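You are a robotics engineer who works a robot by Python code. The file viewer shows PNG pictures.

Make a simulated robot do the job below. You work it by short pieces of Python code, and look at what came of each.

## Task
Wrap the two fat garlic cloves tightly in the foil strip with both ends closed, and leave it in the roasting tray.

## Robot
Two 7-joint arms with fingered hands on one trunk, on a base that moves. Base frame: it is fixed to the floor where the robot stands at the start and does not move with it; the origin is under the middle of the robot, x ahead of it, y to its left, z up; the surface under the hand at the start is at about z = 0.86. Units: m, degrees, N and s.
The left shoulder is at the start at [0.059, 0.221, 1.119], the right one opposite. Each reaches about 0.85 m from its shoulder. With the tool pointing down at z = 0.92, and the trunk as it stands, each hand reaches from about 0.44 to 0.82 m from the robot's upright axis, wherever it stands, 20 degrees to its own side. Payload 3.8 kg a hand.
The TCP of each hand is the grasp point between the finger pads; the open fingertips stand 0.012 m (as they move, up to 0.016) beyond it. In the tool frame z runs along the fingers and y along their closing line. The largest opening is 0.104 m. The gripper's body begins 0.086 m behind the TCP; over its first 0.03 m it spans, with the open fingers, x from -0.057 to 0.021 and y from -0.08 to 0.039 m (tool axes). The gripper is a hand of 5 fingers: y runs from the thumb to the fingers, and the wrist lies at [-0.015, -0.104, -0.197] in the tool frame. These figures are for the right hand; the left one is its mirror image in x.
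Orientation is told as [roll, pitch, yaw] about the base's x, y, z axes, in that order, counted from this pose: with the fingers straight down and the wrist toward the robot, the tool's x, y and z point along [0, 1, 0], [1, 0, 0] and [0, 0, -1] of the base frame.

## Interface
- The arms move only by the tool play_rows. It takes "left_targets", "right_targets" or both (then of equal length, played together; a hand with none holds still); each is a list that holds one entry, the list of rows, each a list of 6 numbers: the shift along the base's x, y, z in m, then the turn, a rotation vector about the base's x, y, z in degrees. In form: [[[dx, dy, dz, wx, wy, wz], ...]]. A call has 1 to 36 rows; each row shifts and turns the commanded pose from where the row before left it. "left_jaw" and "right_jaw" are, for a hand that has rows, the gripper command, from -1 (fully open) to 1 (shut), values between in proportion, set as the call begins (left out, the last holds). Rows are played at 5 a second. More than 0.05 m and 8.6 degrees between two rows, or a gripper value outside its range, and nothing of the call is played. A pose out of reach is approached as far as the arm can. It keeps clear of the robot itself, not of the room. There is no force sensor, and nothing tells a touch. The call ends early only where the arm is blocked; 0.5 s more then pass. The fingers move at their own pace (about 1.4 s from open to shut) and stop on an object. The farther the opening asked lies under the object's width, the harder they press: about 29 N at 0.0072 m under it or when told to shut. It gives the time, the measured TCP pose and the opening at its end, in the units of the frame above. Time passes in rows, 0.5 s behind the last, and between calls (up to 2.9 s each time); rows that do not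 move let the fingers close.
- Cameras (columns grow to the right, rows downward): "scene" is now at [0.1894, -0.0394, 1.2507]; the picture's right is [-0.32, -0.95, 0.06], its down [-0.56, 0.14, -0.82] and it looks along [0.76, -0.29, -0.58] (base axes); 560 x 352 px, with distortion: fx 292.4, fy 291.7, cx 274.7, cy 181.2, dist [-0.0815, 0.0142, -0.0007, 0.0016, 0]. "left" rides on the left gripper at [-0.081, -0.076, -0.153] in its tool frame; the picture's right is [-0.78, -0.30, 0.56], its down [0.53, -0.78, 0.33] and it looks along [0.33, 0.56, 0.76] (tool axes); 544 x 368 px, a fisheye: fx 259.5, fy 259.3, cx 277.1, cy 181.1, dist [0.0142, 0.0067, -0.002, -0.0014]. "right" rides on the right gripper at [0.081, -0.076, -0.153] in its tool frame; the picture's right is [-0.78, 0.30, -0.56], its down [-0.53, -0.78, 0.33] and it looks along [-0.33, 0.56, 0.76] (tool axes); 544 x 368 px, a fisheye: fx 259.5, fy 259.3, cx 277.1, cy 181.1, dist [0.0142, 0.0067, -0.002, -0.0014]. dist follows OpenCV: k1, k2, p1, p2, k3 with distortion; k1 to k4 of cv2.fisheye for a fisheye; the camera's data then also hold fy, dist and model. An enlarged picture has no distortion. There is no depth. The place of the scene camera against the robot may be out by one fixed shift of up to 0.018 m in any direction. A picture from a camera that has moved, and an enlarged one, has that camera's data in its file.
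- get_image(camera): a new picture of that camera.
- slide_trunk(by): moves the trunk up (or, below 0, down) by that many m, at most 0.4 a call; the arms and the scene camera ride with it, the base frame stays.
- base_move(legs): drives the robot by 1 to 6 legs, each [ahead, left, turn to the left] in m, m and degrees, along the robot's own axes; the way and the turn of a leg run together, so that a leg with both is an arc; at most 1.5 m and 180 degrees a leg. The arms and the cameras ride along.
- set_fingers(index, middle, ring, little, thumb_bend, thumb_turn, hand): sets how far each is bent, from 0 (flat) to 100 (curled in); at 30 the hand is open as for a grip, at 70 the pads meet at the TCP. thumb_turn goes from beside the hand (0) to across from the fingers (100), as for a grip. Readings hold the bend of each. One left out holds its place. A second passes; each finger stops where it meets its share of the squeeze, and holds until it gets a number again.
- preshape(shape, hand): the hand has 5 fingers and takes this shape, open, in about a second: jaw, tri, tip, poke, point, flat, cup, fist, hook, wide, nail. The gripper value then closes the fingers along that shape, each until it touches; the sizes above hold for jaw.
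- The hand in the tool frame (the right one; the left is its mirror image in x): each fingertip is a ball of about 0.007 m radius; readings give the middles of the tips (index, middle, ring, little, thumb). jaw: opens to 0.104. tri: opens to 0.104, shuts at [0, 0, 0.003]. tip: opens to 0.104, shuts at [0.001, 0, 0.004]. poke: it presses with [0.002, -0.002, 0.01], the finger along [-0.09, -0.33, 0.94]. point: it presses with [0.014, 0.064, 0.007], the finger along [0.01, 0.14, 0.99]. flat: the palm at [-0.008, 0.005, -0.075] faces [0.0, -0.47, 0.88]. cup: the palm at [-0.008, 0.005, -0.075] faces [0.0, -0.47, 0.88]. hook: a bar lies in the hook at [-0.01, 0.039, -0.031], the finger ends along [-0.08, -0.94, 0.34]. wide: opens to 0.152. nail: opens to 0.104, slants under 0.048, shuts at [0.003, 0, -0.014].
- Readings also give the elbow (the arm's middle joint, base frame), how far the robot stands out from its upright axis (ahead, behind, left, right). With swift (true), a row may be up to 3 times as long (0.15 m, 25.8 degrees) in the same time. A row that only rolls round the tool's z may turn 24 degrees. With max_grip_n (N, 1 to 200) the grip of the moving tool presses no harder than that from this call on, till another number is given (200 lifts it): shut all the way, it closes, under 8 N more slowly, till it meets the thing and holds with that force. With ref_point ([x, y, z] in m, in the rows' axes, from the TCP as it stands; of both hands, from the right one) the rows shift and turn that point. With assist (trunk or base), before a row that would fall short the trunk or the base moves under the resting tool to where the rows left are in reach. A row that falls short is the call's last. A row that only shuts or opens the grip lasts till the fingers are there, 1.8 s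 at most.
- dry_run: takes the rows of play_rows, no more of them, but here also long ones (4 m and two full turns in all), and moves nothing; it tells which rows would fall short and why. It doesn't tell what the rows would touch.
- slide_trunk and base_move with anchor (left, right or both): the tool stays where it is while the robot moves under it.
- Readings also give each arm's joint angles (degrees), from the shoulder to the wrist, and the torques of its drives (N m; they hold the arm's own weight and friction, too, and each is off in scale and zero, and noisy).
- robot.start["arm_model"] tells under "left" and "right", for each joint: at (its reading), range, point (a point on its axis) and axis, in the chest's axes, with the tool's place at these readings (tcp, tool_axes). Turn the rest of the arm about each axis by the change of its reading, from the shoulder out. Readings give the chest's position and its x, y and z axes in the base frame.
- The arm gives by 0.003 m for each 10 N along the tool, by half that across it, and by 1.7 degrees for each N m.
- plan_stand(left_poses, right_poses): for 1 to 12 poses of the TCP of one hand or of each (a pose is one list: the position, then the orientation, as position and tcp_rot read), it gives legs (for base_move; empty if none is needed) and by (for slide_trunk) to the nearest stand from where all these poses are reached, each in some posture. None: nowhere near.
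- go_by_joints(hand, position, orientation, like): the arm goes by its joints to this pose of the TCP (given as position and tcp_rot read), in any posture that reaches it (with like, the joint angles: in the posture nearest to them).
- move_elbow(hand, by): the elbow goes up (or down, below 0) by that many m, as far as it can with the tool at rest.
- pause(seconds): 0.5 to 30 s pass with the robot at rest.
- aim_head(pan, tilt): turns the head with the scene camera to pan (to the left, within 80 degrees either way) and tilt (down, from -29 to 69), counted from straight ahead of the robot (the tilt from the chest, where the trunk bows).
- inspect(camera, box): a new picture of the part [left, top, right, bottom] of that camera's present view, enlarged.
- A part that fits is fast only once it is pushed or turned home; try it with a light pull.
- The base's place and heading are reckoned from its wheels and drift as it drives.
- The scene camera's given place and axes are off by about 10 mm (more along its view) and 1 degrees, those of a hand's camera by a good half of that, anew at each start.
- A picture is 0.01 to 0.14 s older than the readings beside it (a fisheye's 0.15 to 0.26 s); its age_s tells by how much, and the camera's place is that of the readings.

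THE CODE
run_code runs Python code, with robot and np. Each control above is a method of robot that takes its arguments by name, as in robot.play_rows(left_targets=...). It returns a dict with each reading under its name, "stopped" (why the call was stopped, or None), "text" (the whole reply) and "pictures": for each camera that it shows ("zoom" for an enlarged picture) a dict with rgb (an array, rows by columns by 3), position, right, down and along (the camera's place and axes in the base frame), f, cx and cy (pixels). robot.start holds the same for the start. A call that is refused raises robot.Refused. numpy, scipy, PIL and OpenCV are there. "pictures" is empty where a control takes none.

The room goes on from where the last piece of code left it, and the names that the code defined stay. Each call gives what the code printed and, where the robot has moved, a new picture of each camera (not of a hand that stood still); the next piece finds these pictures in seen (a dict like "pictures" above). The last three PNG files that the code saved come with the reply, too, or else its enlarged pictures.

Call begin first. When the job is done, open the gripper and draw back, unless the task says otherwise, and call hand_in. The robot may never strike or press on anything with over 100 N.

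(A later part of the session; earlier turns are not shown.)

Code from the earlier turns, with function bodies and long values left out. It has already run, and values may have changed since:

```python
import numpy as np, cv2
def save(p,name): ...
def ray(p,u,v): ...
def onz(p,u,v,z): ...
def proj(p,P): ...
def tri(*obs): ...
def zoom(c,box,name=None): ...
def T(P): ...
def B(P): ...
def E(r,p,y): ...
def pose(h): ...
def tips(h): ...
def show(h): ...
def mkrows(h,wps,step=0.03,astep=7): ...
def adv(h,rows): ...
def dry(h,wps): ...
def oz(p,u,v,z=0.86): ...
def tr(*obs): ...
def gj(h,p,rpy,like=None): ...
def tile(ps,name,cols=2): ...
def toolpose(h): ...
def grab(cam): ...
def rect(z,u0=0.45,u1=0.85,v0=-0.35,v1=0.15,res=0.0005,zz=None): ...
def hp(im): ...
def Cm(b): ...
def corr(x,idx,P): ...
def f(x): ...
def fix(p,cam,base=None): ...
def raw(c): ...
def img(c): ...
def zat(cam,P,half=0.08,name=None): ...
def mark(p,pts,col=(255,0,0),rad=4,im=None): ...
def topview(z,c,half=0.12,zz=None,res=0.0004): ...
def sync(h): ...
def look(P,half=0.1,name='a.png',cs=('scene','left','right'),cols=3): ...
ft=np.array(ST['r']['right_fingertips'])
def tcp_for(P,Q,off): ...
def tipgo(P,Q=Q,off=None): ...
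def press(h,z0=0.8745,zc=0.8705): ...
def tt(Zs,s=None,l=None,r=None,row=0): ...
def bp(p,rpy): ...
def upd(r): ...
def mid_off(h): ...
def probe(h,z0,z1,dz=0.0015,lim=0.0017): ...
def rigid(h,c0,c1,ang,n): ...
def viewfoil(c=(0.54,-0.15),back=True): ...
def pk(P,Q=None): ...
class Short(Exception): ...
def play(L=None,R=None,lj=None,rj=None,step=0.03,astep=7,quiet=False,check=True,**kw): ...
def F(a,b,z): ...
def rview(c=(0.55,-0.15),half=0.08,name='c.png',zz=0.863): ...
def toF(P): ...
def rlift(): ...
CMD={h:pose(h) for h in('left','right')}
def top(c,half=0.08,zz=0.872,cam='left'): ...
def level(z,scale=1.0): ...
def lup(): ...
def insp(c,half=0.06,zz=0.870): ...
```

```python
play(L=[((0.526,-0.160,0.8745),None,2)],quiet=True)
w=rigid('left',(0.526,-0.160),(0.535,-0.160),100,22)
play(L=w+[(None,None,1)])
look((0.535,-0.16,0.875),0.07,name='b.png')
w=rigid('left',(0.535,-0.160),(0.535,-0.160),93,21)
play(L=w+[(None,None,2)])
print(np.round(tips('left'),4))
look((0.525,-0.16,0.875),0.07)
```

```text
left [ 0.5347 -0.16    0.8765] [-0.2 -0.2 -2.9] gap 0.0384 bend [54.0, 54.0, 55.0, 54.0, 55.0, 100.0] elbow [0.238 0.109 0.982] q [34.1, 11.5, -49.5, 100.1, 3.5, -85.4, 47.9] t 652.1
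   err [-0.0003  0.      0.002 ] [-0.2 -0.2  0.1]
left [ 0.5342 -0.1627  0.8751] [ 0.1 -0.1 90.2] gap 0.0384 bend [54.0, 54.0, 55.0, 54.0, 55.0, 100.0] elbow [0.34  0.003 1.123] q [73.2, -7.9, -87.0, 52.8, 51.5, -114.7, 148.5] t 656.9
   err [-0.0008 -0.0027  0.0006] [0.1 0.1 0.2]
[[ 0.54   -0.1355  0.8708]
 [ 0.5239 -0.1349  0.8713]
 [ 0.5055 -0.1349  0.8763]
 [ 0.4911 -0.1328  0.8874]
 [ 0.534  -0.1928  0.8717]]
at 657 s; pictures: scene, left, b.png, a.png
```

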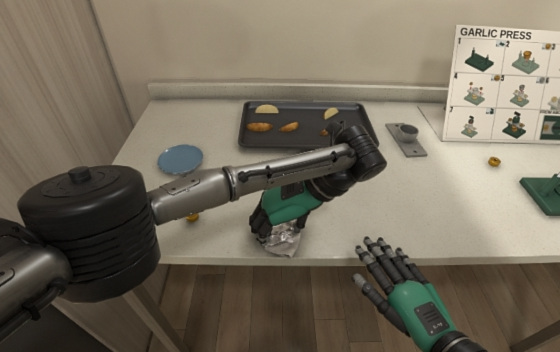

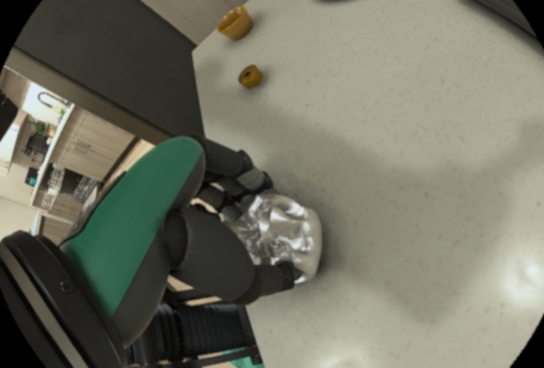

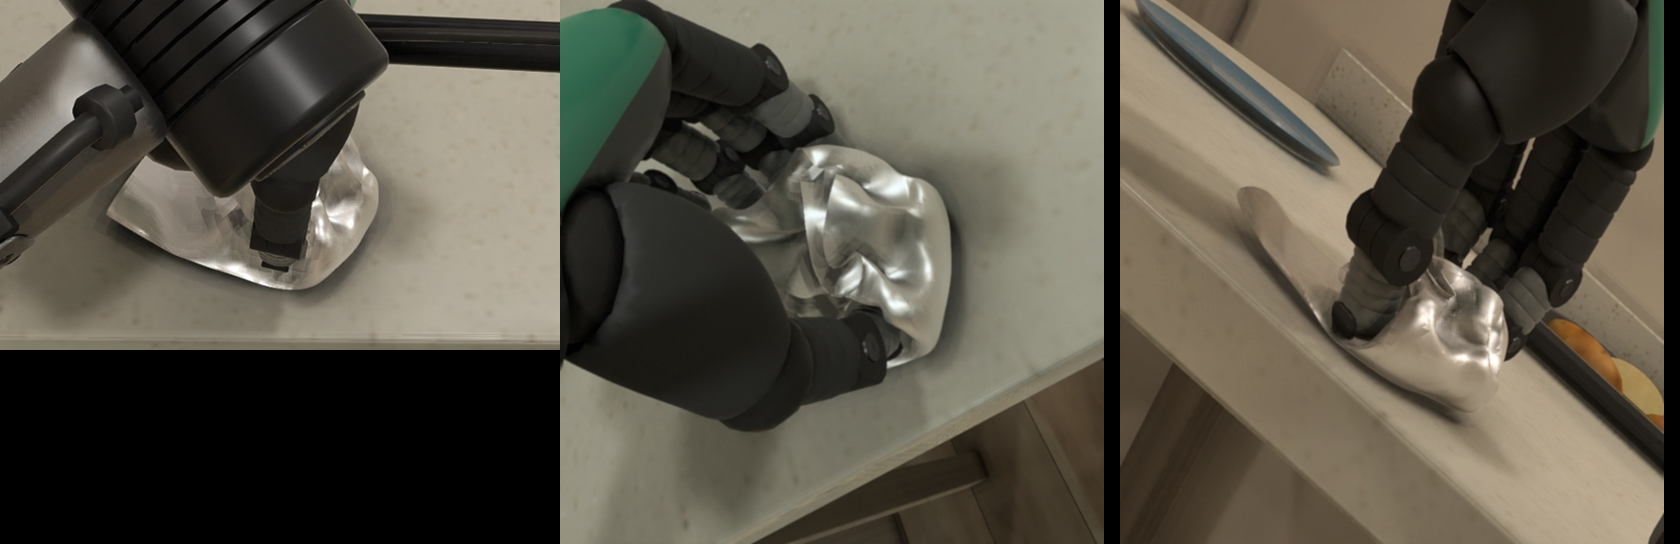

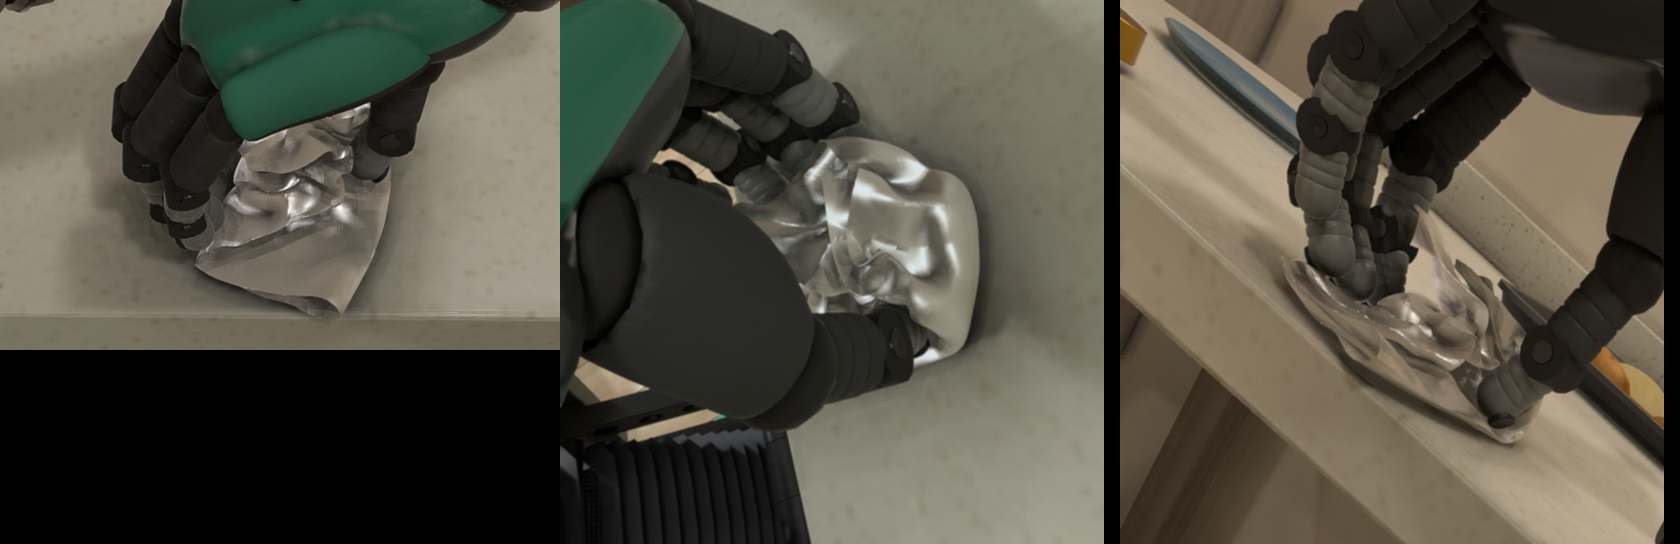

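```python
w=rigid('left',(0.535,-0.160),(0.520,-0.160),16,8)
print(dry('left',w))
```

```text
every row is in reach
left fingertips at the last pose, as now bent (base frame): [[0.429, -0.32, 0.872], [0.412, -0.318, 0.872], [0.395, -0.316, 0.876], [0.38, -0.312, 0.888], [0.417, -0.375, 0.873]]
{'stopped': None, 'text': 'every row is in reach\nleft fingertips at the last pose, as now bent (base frame): [[0.429, -0.32, 0.872], [0.412, -0.318, 0.872], [0.395, -0.316, 0.876], [0.38, -0.312, 0.888], [0.417, -0.375, 0.873]]', 'every row is in reach': '', 'left fingertips at the last pose, as now bent (base frame)': [[0.429, -0.32, 0.872], [0.412, -0.318, 0.872], [0.395, -0.316, 0.876], [0.38, -0.312, 0.888], [0.417, -0.375, 0.873]], 'pictures': {}}
at 657 s; pictures: scene
```

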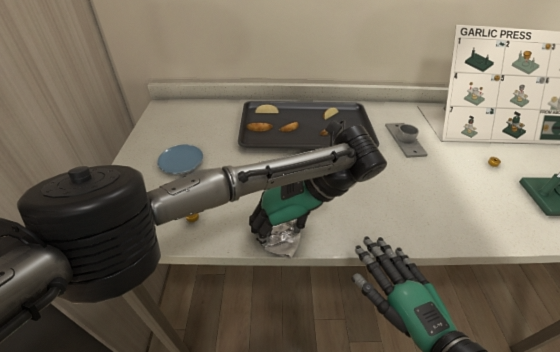

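```python
play(L=w+[(None,None,2)])
look((0.51,-0.16,0.875),0.07,name='b.png')
p=CMD['left'][0]
play(L=[(p+[0,0,0.003],None,3),(None,None,3)],lj=-0.45,quiet=True)
play(L=[(p+[0,0,0.05],None,6),((0.56,-0.155,0.94),(0,0,30)),((0.60,-0.155,0.94),(0,0,-40)),((0.635,-0.155,0.93),(0,0,-55)),(None,None,2)],quiet=True)
play(L=[(None,None,4)],lj=0.75,max_grip_n=10)
Z=insp((0.51,-0.16),0.07)
```

```text
left [ 0.5201 -0.1613  0.8759] [  0.1  -0.3 106. ] gap 0.0384 bend [54.0, 54.0, 55.0, 54.0, 55.0, 100.0] elbow [ 0.343 -0.007  1.136] q [76.0, -10.6, -90.7, 46.3, 64.7, -115.7, 162.5] t 659.1
   err [ 0.0001 -0.0013  0.0014] [0.3 0.2 0. ]
left [ 0.6346 -0.1559  0.9299] [ -0.1  -0.2 -55.2] gap 0.0138 bend [65.0, 65.0, 65.0, 65.0, 65.0, 100.0] elbow [0.349 0.157 1.194] q [88.2, 22.4, -98.8, 70.2, 95.5, -41.2, -10.8] t 669.8
   err [-0.0004 -0.0009 -0.0001] [-0.2 -0.  -0.2]
at 670 s; pictures: scene, left, b.png, a.png
```

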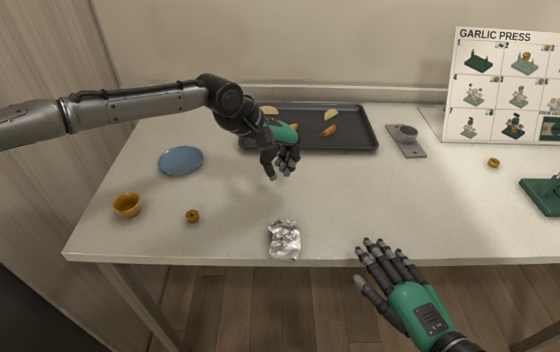

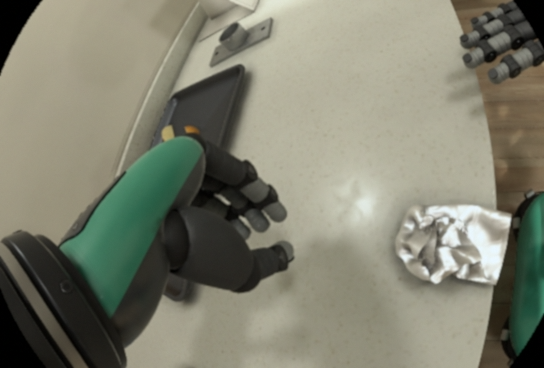

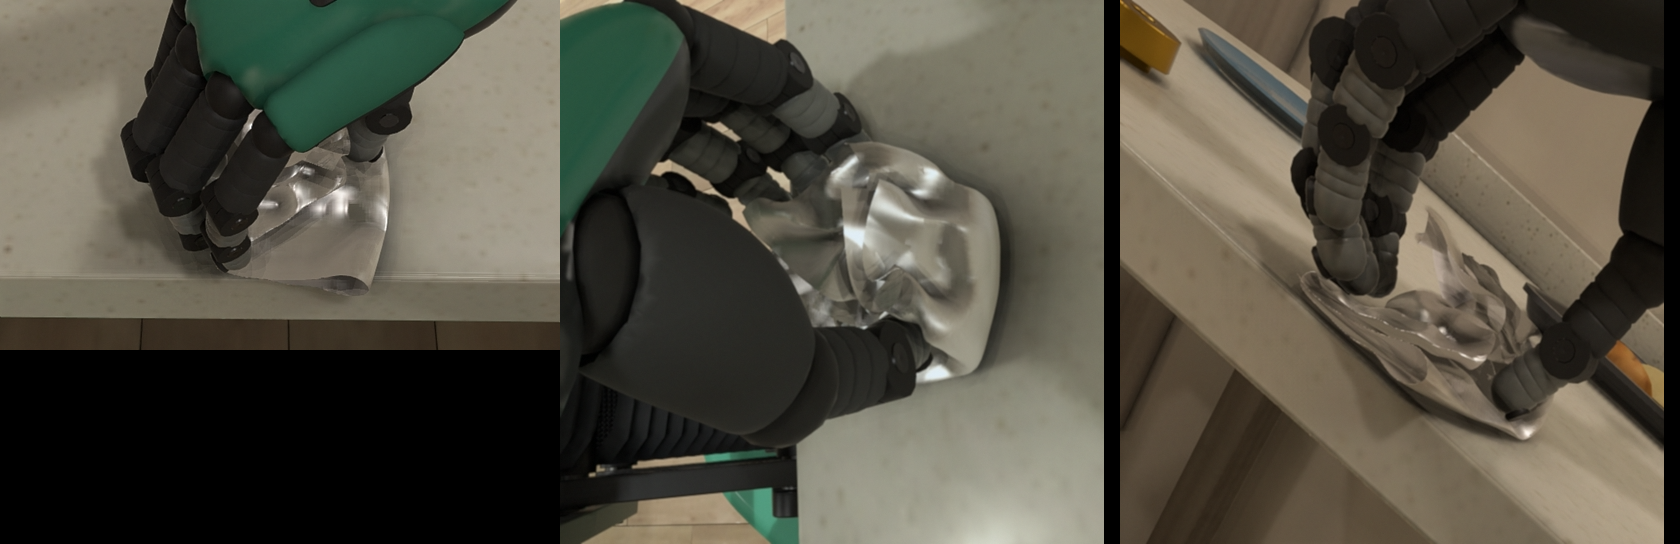

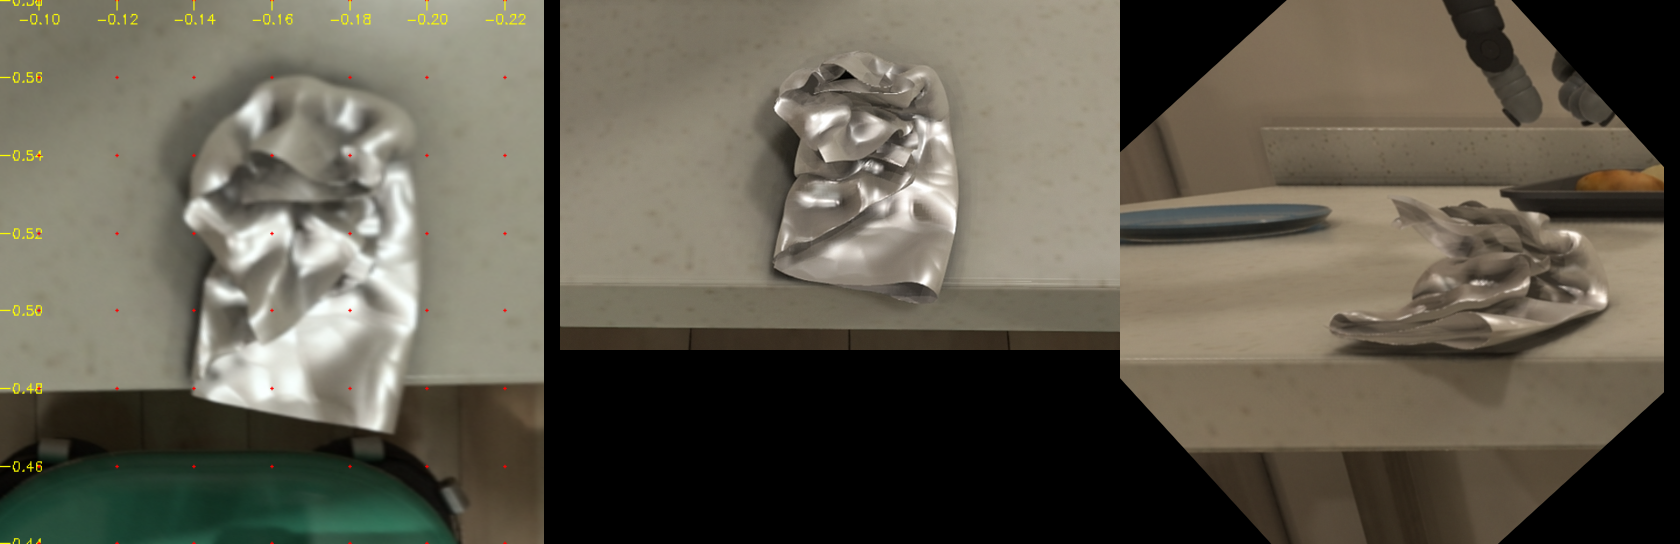

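```python
play(L=[((0.58,-0.158,0.93),(0,0,-75)),((0.532,-0.160,0.915),(0,0,-90)),(None,None,2)],lj=0.75,max_grip_n=10)
print(np.round(tips('left'),4))
play(L=[((0.528,-0.160,0.898),None,5),(None,None,1)])
play(L=[((0.525,-0.160,0.890),None,4),(None,None,1)])
print(np.round(tips('left'),4))
Z={k:zat(k,(0.52,-0.16,0.878),0.07) for k in ('scene','left','right')}
tile([Z['scene'],Z['left'],level(Z['right'])],'a.png',3)
```

```text
left [ 0.5324 -0.1605  0.9161] [ -0.1  -0.1 -90.1] gap 0.0138 bend [65.0, 65.0, 65.0, 65.0, 65.0, 100.0] elbow [0.333 0.189 1.168] q [82.4, 28.9, -92.6, 82.5, 107.7, -52.5, -47.0] t 671.6
   err [ 0.0004 -0.0005  0.0011] [-0.1  0.1 -0.1]
[[ 0.5263 -0.1742  0.9115]
 [ 0.543  -0.1744  0.9121]
 [ 0.5601 -0.1745  0.9158]
 [ 0.5757 -0.1764  0.9284]
 [ 0.5328 -0.1457  0.9136]]
left [ 0.5278 -0.1613  0.899 ] [ -0.2  -0.1 -90. ] gap 0.0138 bend [65.0, 65.0, 65.0, 65.0, 65.0, 100.0] elbow [0.333 0.188 1.166] q [82.1, 28.9, -94.7, 82.7, 108.1, -50.2, -47.5] t 672.9
   err [-0.0002 -0.0013  0.001 ] [-0.1  0.2 -0. ]
left [ 0.5242 -0.1621  0.8903] [ -0.2  -0.1 -90. ] gap 0.0138 bend [65.0, 65.0, 65.0, 65.0, 65.0, 100.0] elbow [0.334 0.187 1.162] q [81.3, 28.9, -94.9, 82.8, 107.5, -49.4, -47.6] t 674.0
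   err [-0.0008 -0.0021  0.0003] [-0.1  0.2 -0. ]
[[ 0.5181 -0.1758  0.8857]
 [ 0.5348 -0.176   0.8863]
 [ 0.5519 -0.1761  0.8899]
 [ 0.5676 -0.178   0.9025]
 [ 0.5246 -0.1473  0.8878]]
at 674 s; pictures: scene, left, a.png
```

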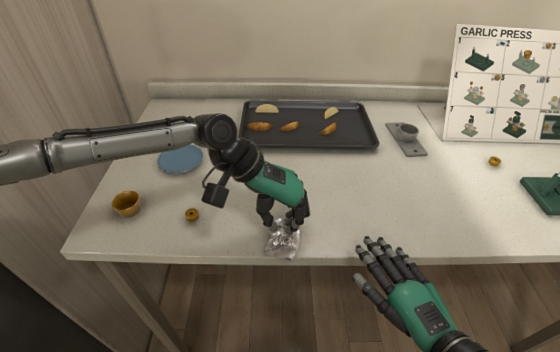

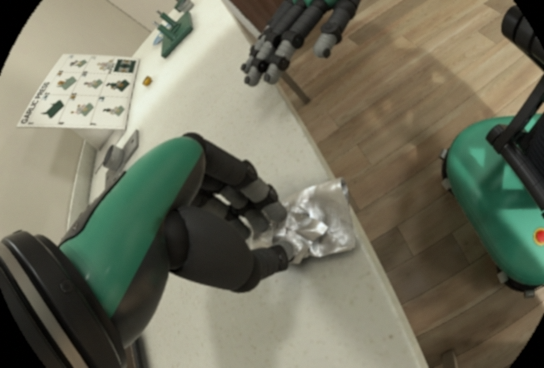

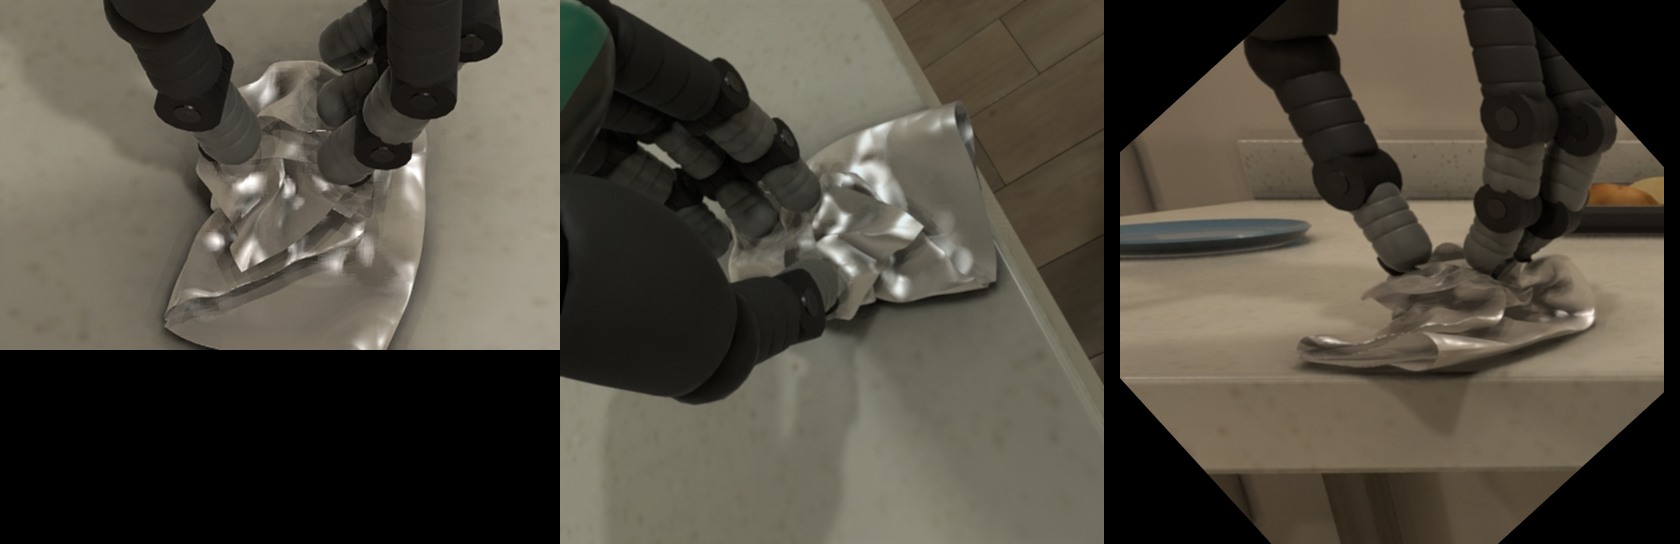

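```python
play(L=[((0.525,-0.160,0.8875),None,3),(None,None,1)])
play(L=[((0.505,-0.160,0.8875),None,10),(None,None,1)])
print(np.round(tips('left'),4))
Z=insp((0.50,-0.16),0.07)
```

```text
left [ 0.5254 -0.1613  0.8873] [ -0.2  -0.1 -90. ] gap 0.0138 bend [65.0, 65.0, 65.0, 65.0, 65.0, 100.0] elbow [0.333 0.189 1.162] q [81.0, 28.8, -94.9, 82.6, 107.5, -49.3, -47.8] t 675.4
   err [ 0.0004 -0.0013 -0.0002] [-0.1  0.2 -0. ]
left [ 0.5047 -0.1611  0.8878] [ -0.2  -0.1 -90. ] gap 0.0138 bend [65.0, 65.0, 65.0, 65.0, 65.0, 100.0] elbow [0.327 0.199 1.162] q [81.2, 31.4, -95.9, 88.5, 104.8, -47.6, -43.9] t 677.9
   err [-0.0003 -0.0011  0.0003] [-0.1  0.2 -0. ]
[[ 0.4985 -0.1748  0.8832]
 [ 0.5152 -0.175   0.8838]
 [ 0.5324 -0.1751  0.8874]
 [ 0.548  -0.1769  0.9   ]
 [ 0.505  -0.1463  0.8853]]
at 678 s; pictures: scene, left, a.png
```

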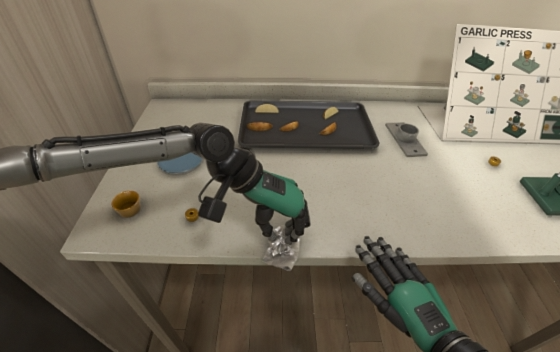

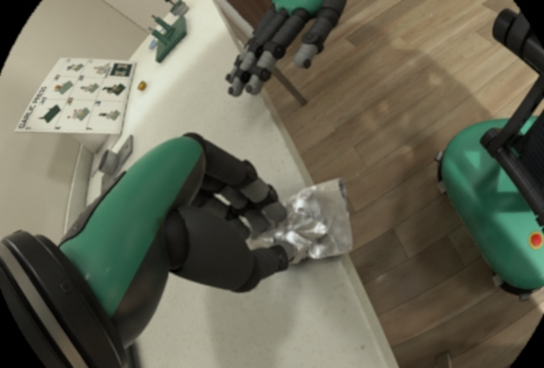

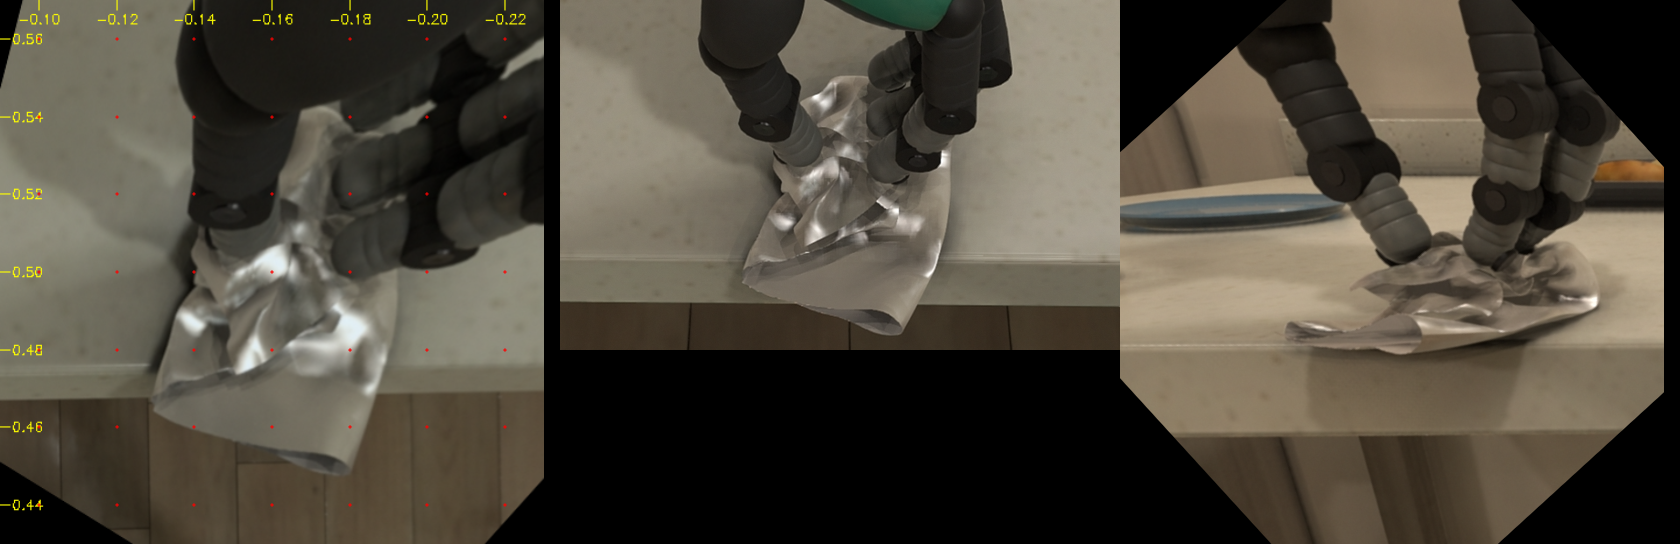

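```python
play(L=rigid('left',(0.508,-0.162),(0.506,-0.162),17,8)+[(None,None,1)])
Z=insp((0.50,-0.16),0.07)
print(np.round(tips('right'),4))
Q=E(0,-30,20)
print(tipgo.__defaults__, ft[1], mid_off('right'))
```

```text
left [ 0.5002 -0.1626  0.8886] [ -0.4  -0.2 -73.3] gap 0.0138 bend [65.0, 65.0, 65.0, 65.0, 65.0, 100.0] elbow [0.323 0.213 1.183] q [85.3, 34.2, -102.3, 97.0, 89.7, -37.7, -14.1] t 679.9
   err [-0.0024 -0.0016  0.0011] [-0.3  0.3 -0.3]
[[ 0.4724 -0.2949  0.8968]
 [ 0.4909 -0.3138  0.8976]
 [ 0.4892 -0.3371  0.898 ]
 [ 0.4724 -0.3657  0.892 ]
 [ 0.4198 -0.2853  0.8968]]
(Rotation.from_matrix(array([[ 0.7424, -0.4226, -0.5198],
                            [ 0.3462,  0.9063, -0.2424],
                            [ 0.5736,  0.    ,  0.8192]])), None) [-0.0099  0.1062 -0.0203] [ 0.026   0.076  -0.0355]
at 680 s; pictures: scene, left, a.png
```

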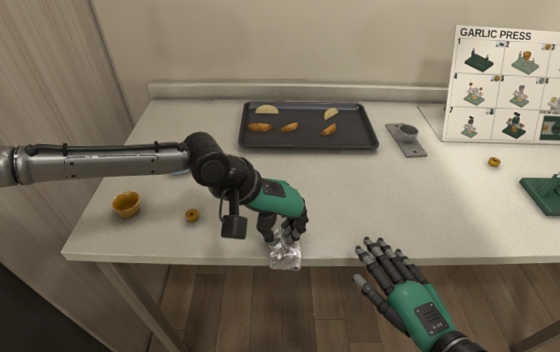

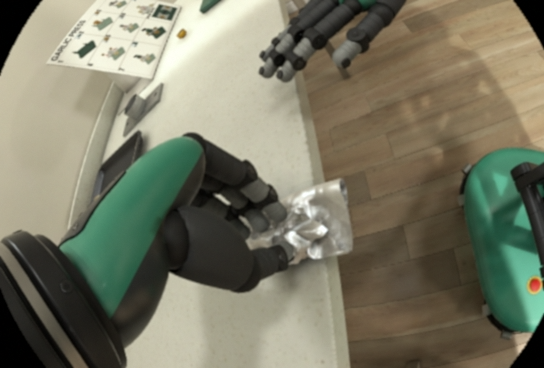

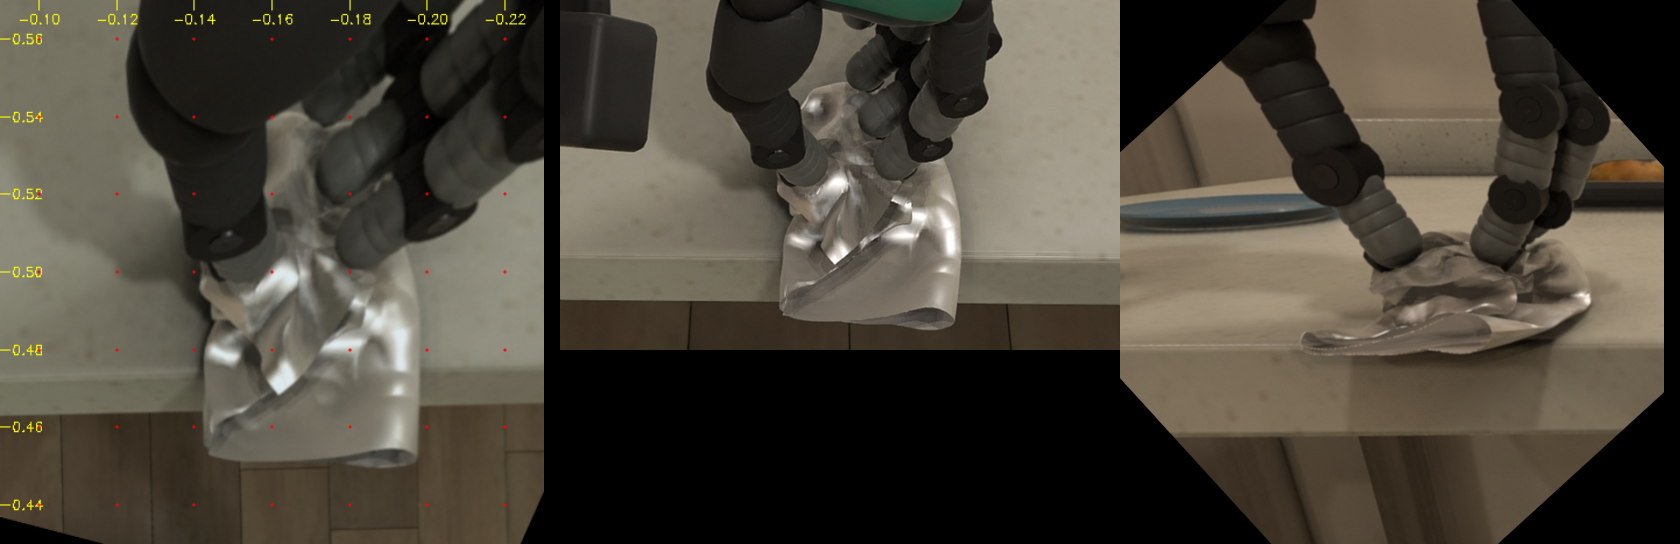

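```python
Q=E(0,-30,20); v0=-0.158
play(R=[tipgo((0.44,-0.30,0.895),Q),tipgo((0.43,-0.26,0.843),Q),tipgo((0.435,v0,0.841),Q),tipgo((0.464,v0,0.841),Q)+(4,),(None,None,2)])
print(np.round(tips('right'),4))
Z={k:zat(k,(0.48,-0.165,0.865),0.07) for k in ('scene','left','right')}
tile([Z['scene'],Z['left'],level(Z['right'])],'b.png',3)
play(R=[tipgo((0.467,v0,0.858),Q)+(5,),tipgo((0.470,v0,0.870),Q)+(5,),(None,None,1)])
print(np.round(tips('right'),4))
Z={k:zat(k,(0.49,-0.165,0.875),0.06) for k in ('scene','left','right')}
tile([Z['scene'],Z['left'],level(Z['right'])],'a.png',3)
```

```text
right [ 0.383  -0.1798  0.7718] [  0.  -30.   19.9] gap 0.0959 bend [0.0, 0.0, 0.0, 4.0, 70.0, 0.0] elbow [-0.022 -0.475  0.967] q [-22.1, 24.2, -36.7, 116.2, -52.4, -26.4, 60.8] t 683.2
   err [-0.0007 -0.0031  0.0015] [-0.   0.  -0.1]
[[ 0.4456 -0.1439  0.8406]
 [ 0.4641 -0.1628  0.8414]
 [ 0.4623 -0.1861  0.8418]
 [ 0.4456 -0.2147  0.8358]
 [ 0.393  -0.1343  0.8406]]
right [ 0.3893 -0.1786  0.7999] [  0.  -30.   19.9] gap 0.0959 bend [0.0, 0.0, 0.0, 2.0, 70.0, 0.0] elbow [-0.011 -0.485  0.971] q [-20.1, 26.9, -38.2, 121.4, -45.5, -31.3, 55.8] t 685.5
   err [-0.0004 -0.002   0.0006] [ 0.   0.  -0.1]
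[[ 0.4519 -0.1427  0.8687]
 [ 0.4705 -0.1616  0.8695]
 [ 0.4687 -0.1849  0.8699]
 [ 0.4532 -0.2139  0.8655]
 [ 0.3993 -0.1331  0.8687]]
at 686 s; pictures: scene, right, b.png, a.png
```

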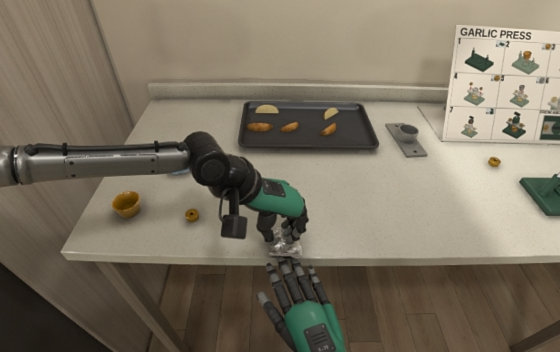

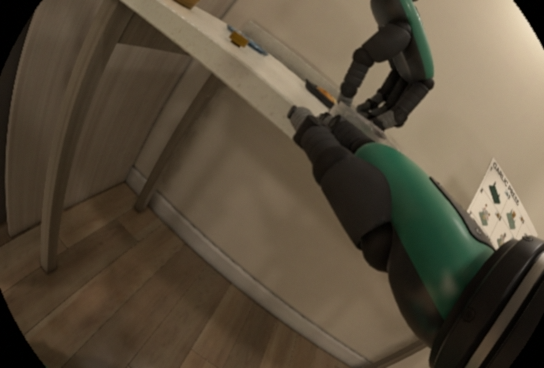

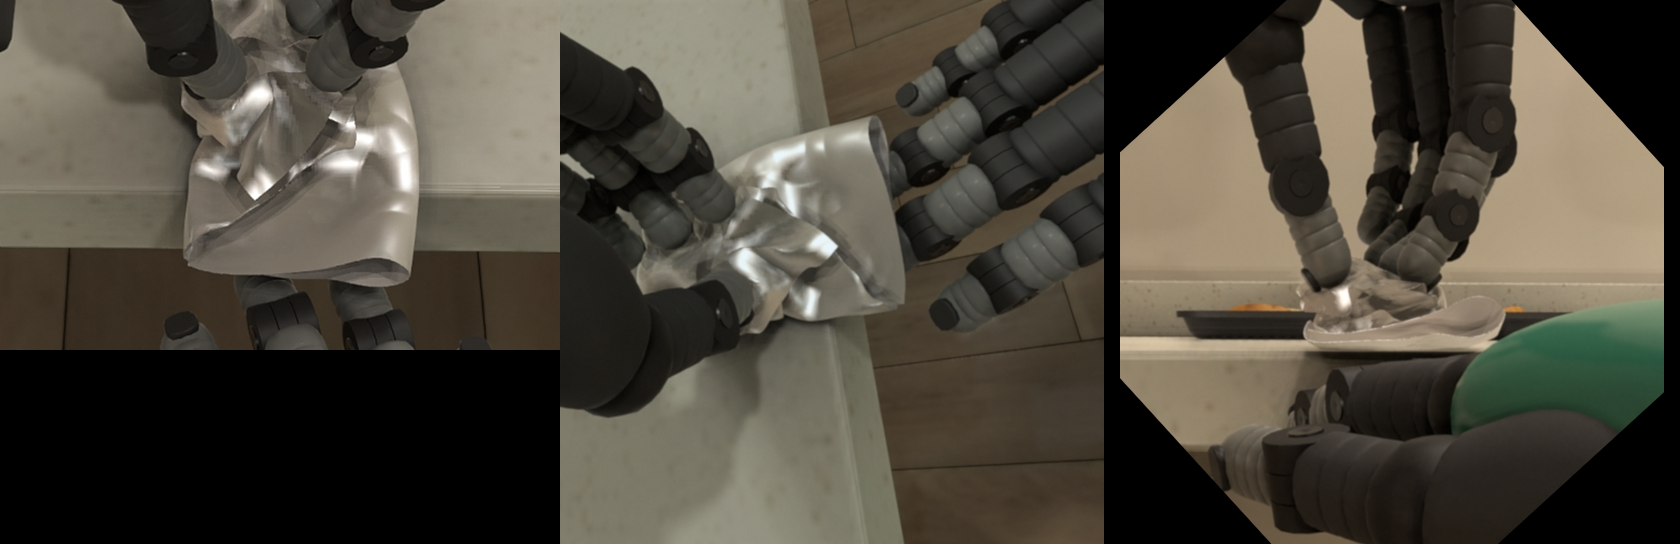

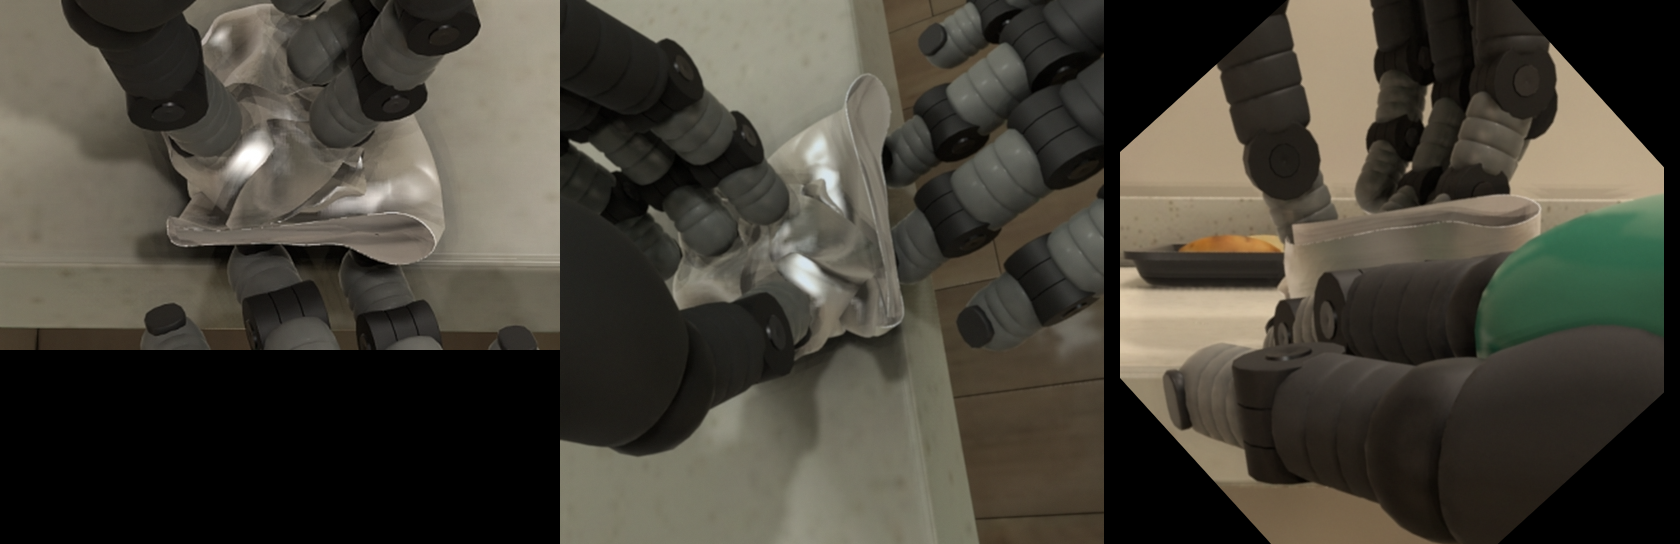

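```python
play(R=[tipgo((0.478,v0+0.001,0.874),Q)+(5,),(None,None,1)])
print(np.round(tips('right'),4)); print(np.round(tips('left'),4))
Z={k:zat(k,(0.50,-0.165,0.875),0.06) for k in ('scene','left','right')}
tile([Z['scene'],Z['left'],level(Z['right'])],'a.png',3)
```

```text
right [ 0.3965 -0.1772  0.8038] [  0.  -30.   19.9] gap 0.0959 bend [0.0, 0.0, 0.0, 2.0, 70.0, 0.0] elbow [-0.004 -0.489  0.971] q [-18.4, 27.0, -38.6, 121.4, -43.4, -32.2, 54.6] t 687.2
   err [-0.0012 -0.0015  0.0005] [ 0.   0.  -0.1]
[[ 0.4591 -0.1412  0.8726]
 [ 0.4774 -0.1601  0.8744]
 [ 0.4759 -0.1835  0.8738]
 [ 0.4587 -0.2117  0.8688]
 [ 0.4065 -0.1317  0.8726]]
[[ 0.4984 -0.1775  0.884 ]
 [ 0.5144 -0.1729  0.8845]
 [ 0.5309 -0.1681  0.8881]
 [ 0.5464 -0.1654  0.9006]
 [ 0.4965 -0.1483  0.8859]]
at 687 s; pictures: scene, right, a.png
```

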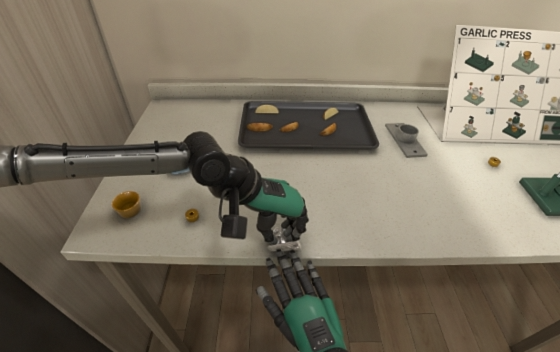

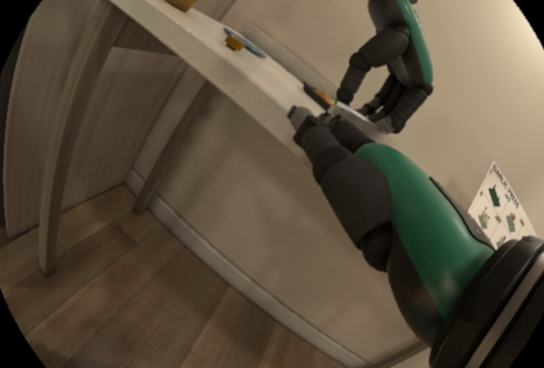

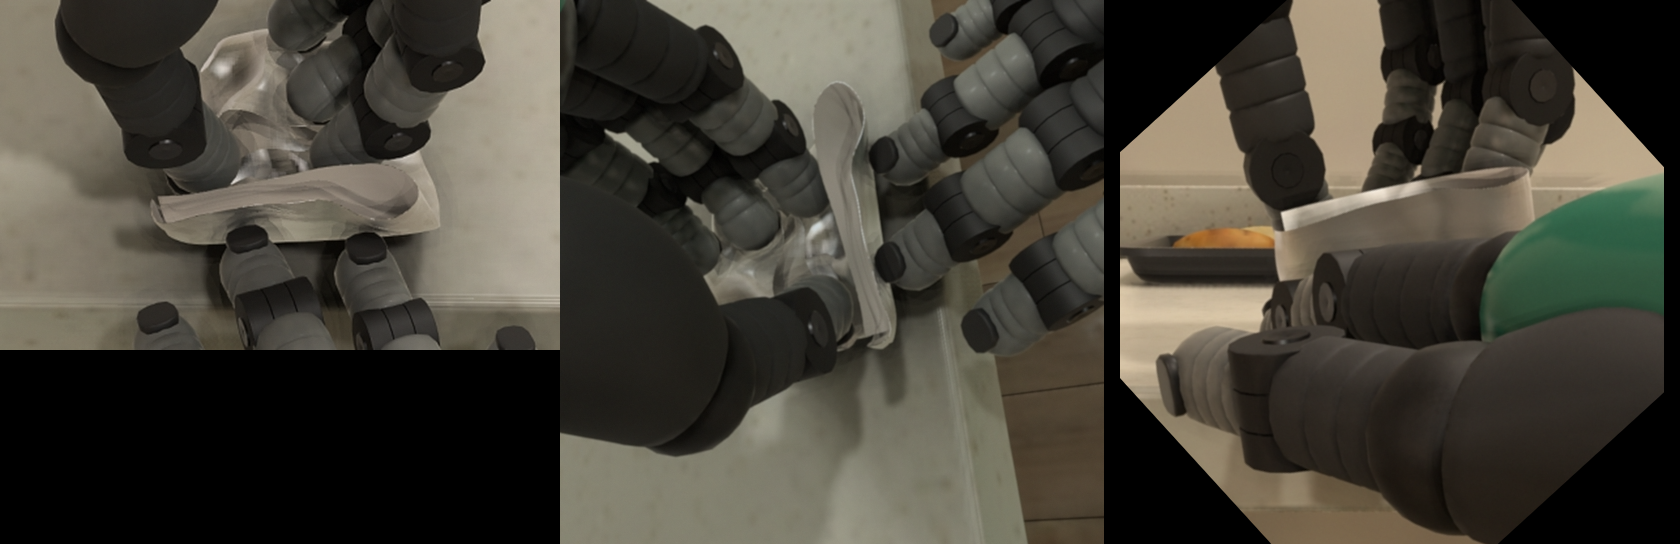

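```python
p=CMD['left'][0]
play(L=[(p+[0.006,0,0.012],None,4),((0.525,-0.163,0.908),None,3),((0.558,-0.166,0.905),(0,0,-78),4),((0.558,-0.166,0.8745),None,6),((0.551,-0.166,0.8745),None,3),(None,None,1)])
print(np.round(tips('left'),4))
Z=insp((0.51,-0.165),0.06)
```

```text
left [ 0.55   -0.1681  0.8752] [  0.   -0.1 -78. ] gap 0.0138 bend [65.0, 65.0, 65.0, 65.0, 65.0, 100.0] elbow [0.335 0.177 1.158] q [80.9, 26.9, -96.9, 80.0, 101.3, -42.7, -34.5] t 691.8
   err [-0.001  -0.0021  0.0007] [-0.1 -0.   0. ]
[[ 0.5469 -0.1827  0.8706]
 [ 0.5633 -0.1795  0.8712]
 [ 0.58   -0.176   0.8749]
 [ 0.5957 -0.1746  0.8875]
 [ 0.5473 -0.1535  0.8727]]
at 692 s; pictures: scene, left, a.png
```

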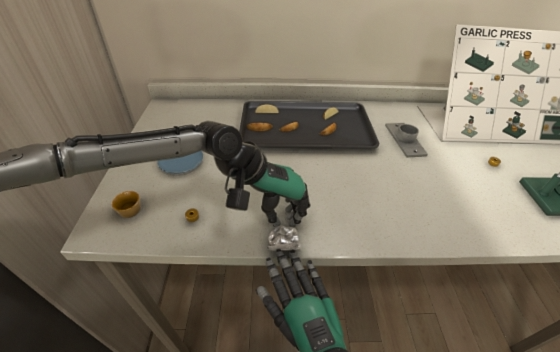

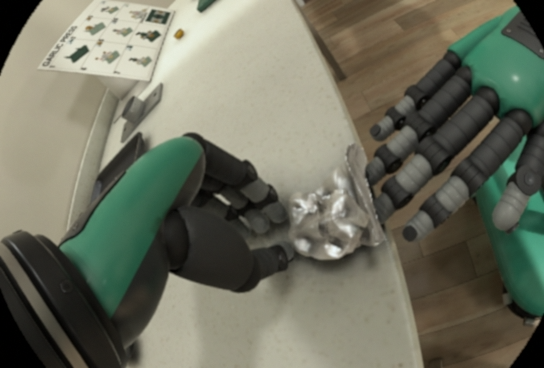

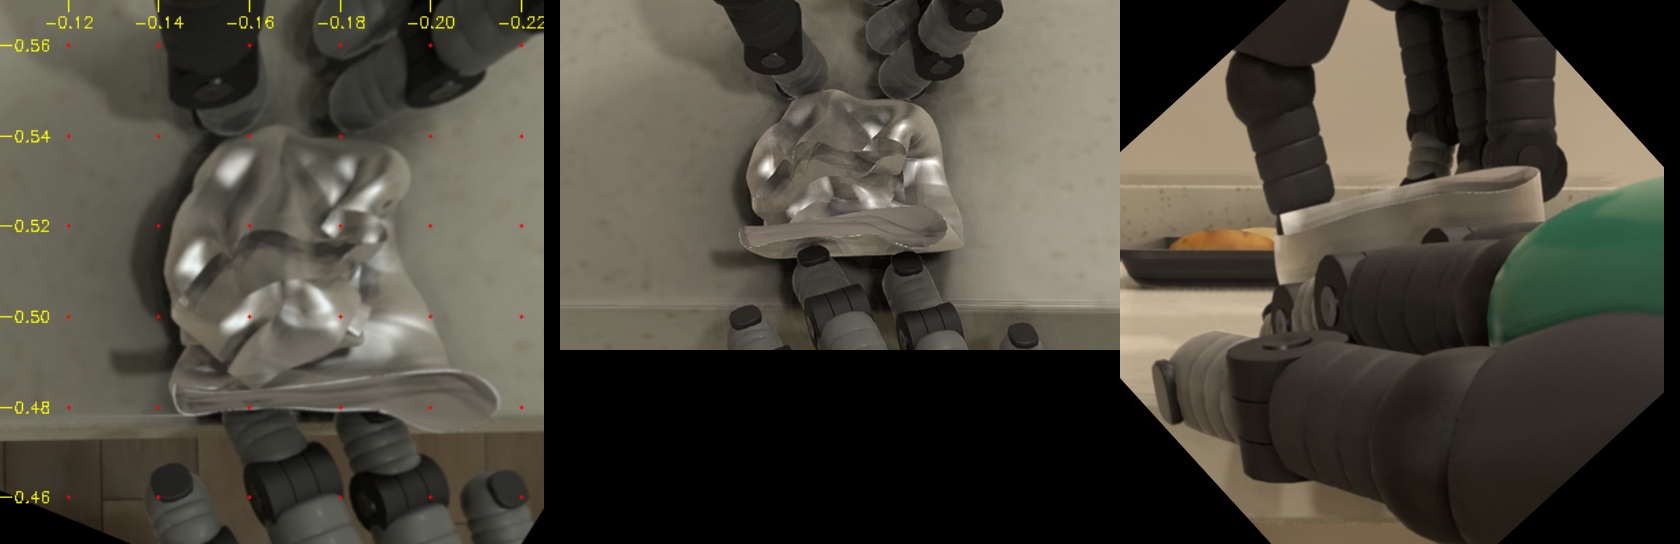

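```python
play(R=[tipgo((0.486,v0,0.876),Q)+(4,),tipgo((0.490,v0,0.884),Q)+(4,),(None,None,1)])
print(np.round(tips('right'),4))
Z={k:zat(k,(0.51,-0.168,0.878),0.055) for k in ('scene','left','right')}
tile([Z['scene'],Z['left'],level(Z['right'])],'b.png',3)
play(R=[tipgo((0.496,v0,0.889),Q)+(4,),tipgo((0.506,v0,0.891),Q)+(4,),(None,None,1)])
print(np.round(tips('right'),4))
Z={k:zat(k,(0.51,-0.168,0.878),0.055) for k in ('scene','left','right')}
tile([Z['scene'],Z['left'],level(Z['right'])],'a.png',3)
```

```text
right [ 0.4106 -0.178   0.8146] [ -0.1 -30.   19.9] gap 0.0959 bend [0.0, 0.0, 0.0, 3.0, 70.0, 0.0] elbow [ 0.012 -0.492  0.965] q [-15.0, 28.4, -39.6, 122.0, -39.7, -34.5, 53.5] t 693.8
   err [ 0.0008 -0.0013  0.0013] [-0.1 -0.  -0.1]
[[ 0.4732 -0.142   0.8834]
 [ 0.4907 -0.1598  0.8852]
 [ 0.4899 -0.1843  0.8847]
 [ 0.4726 -0.2138  0.8794]
 [ 0.4206 -0.1324  0.8833]]
right [ 0.4263 -0.1774  0.8208] [ -0.2 -30.2  20. ] gap 0.0959 bend [0.0, 0.0, 0.0, 3.0, 70.0, 0.0] elbow [ 0.028 -0.493  0.964] q [-11.5, 28.4, -39.8, 121.4, -35.6, -35.7, 51.5] t 696.1
   err [ 0.0006 -0.0007  0.0005] [-0.1 -0.2 -0.1]
[[ 0.4886 -0.1413  0.8898]
 [ 0.5061 -0.1601  0.8917]
 [ 0.5054 -0.1835  0.8912]
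 [ 0.4887 -0.2123  0.8847]
 [ 0.4361 -0.1318  0.8896]]
at 696 s; pictures: scene, right, b.png, a.png
```

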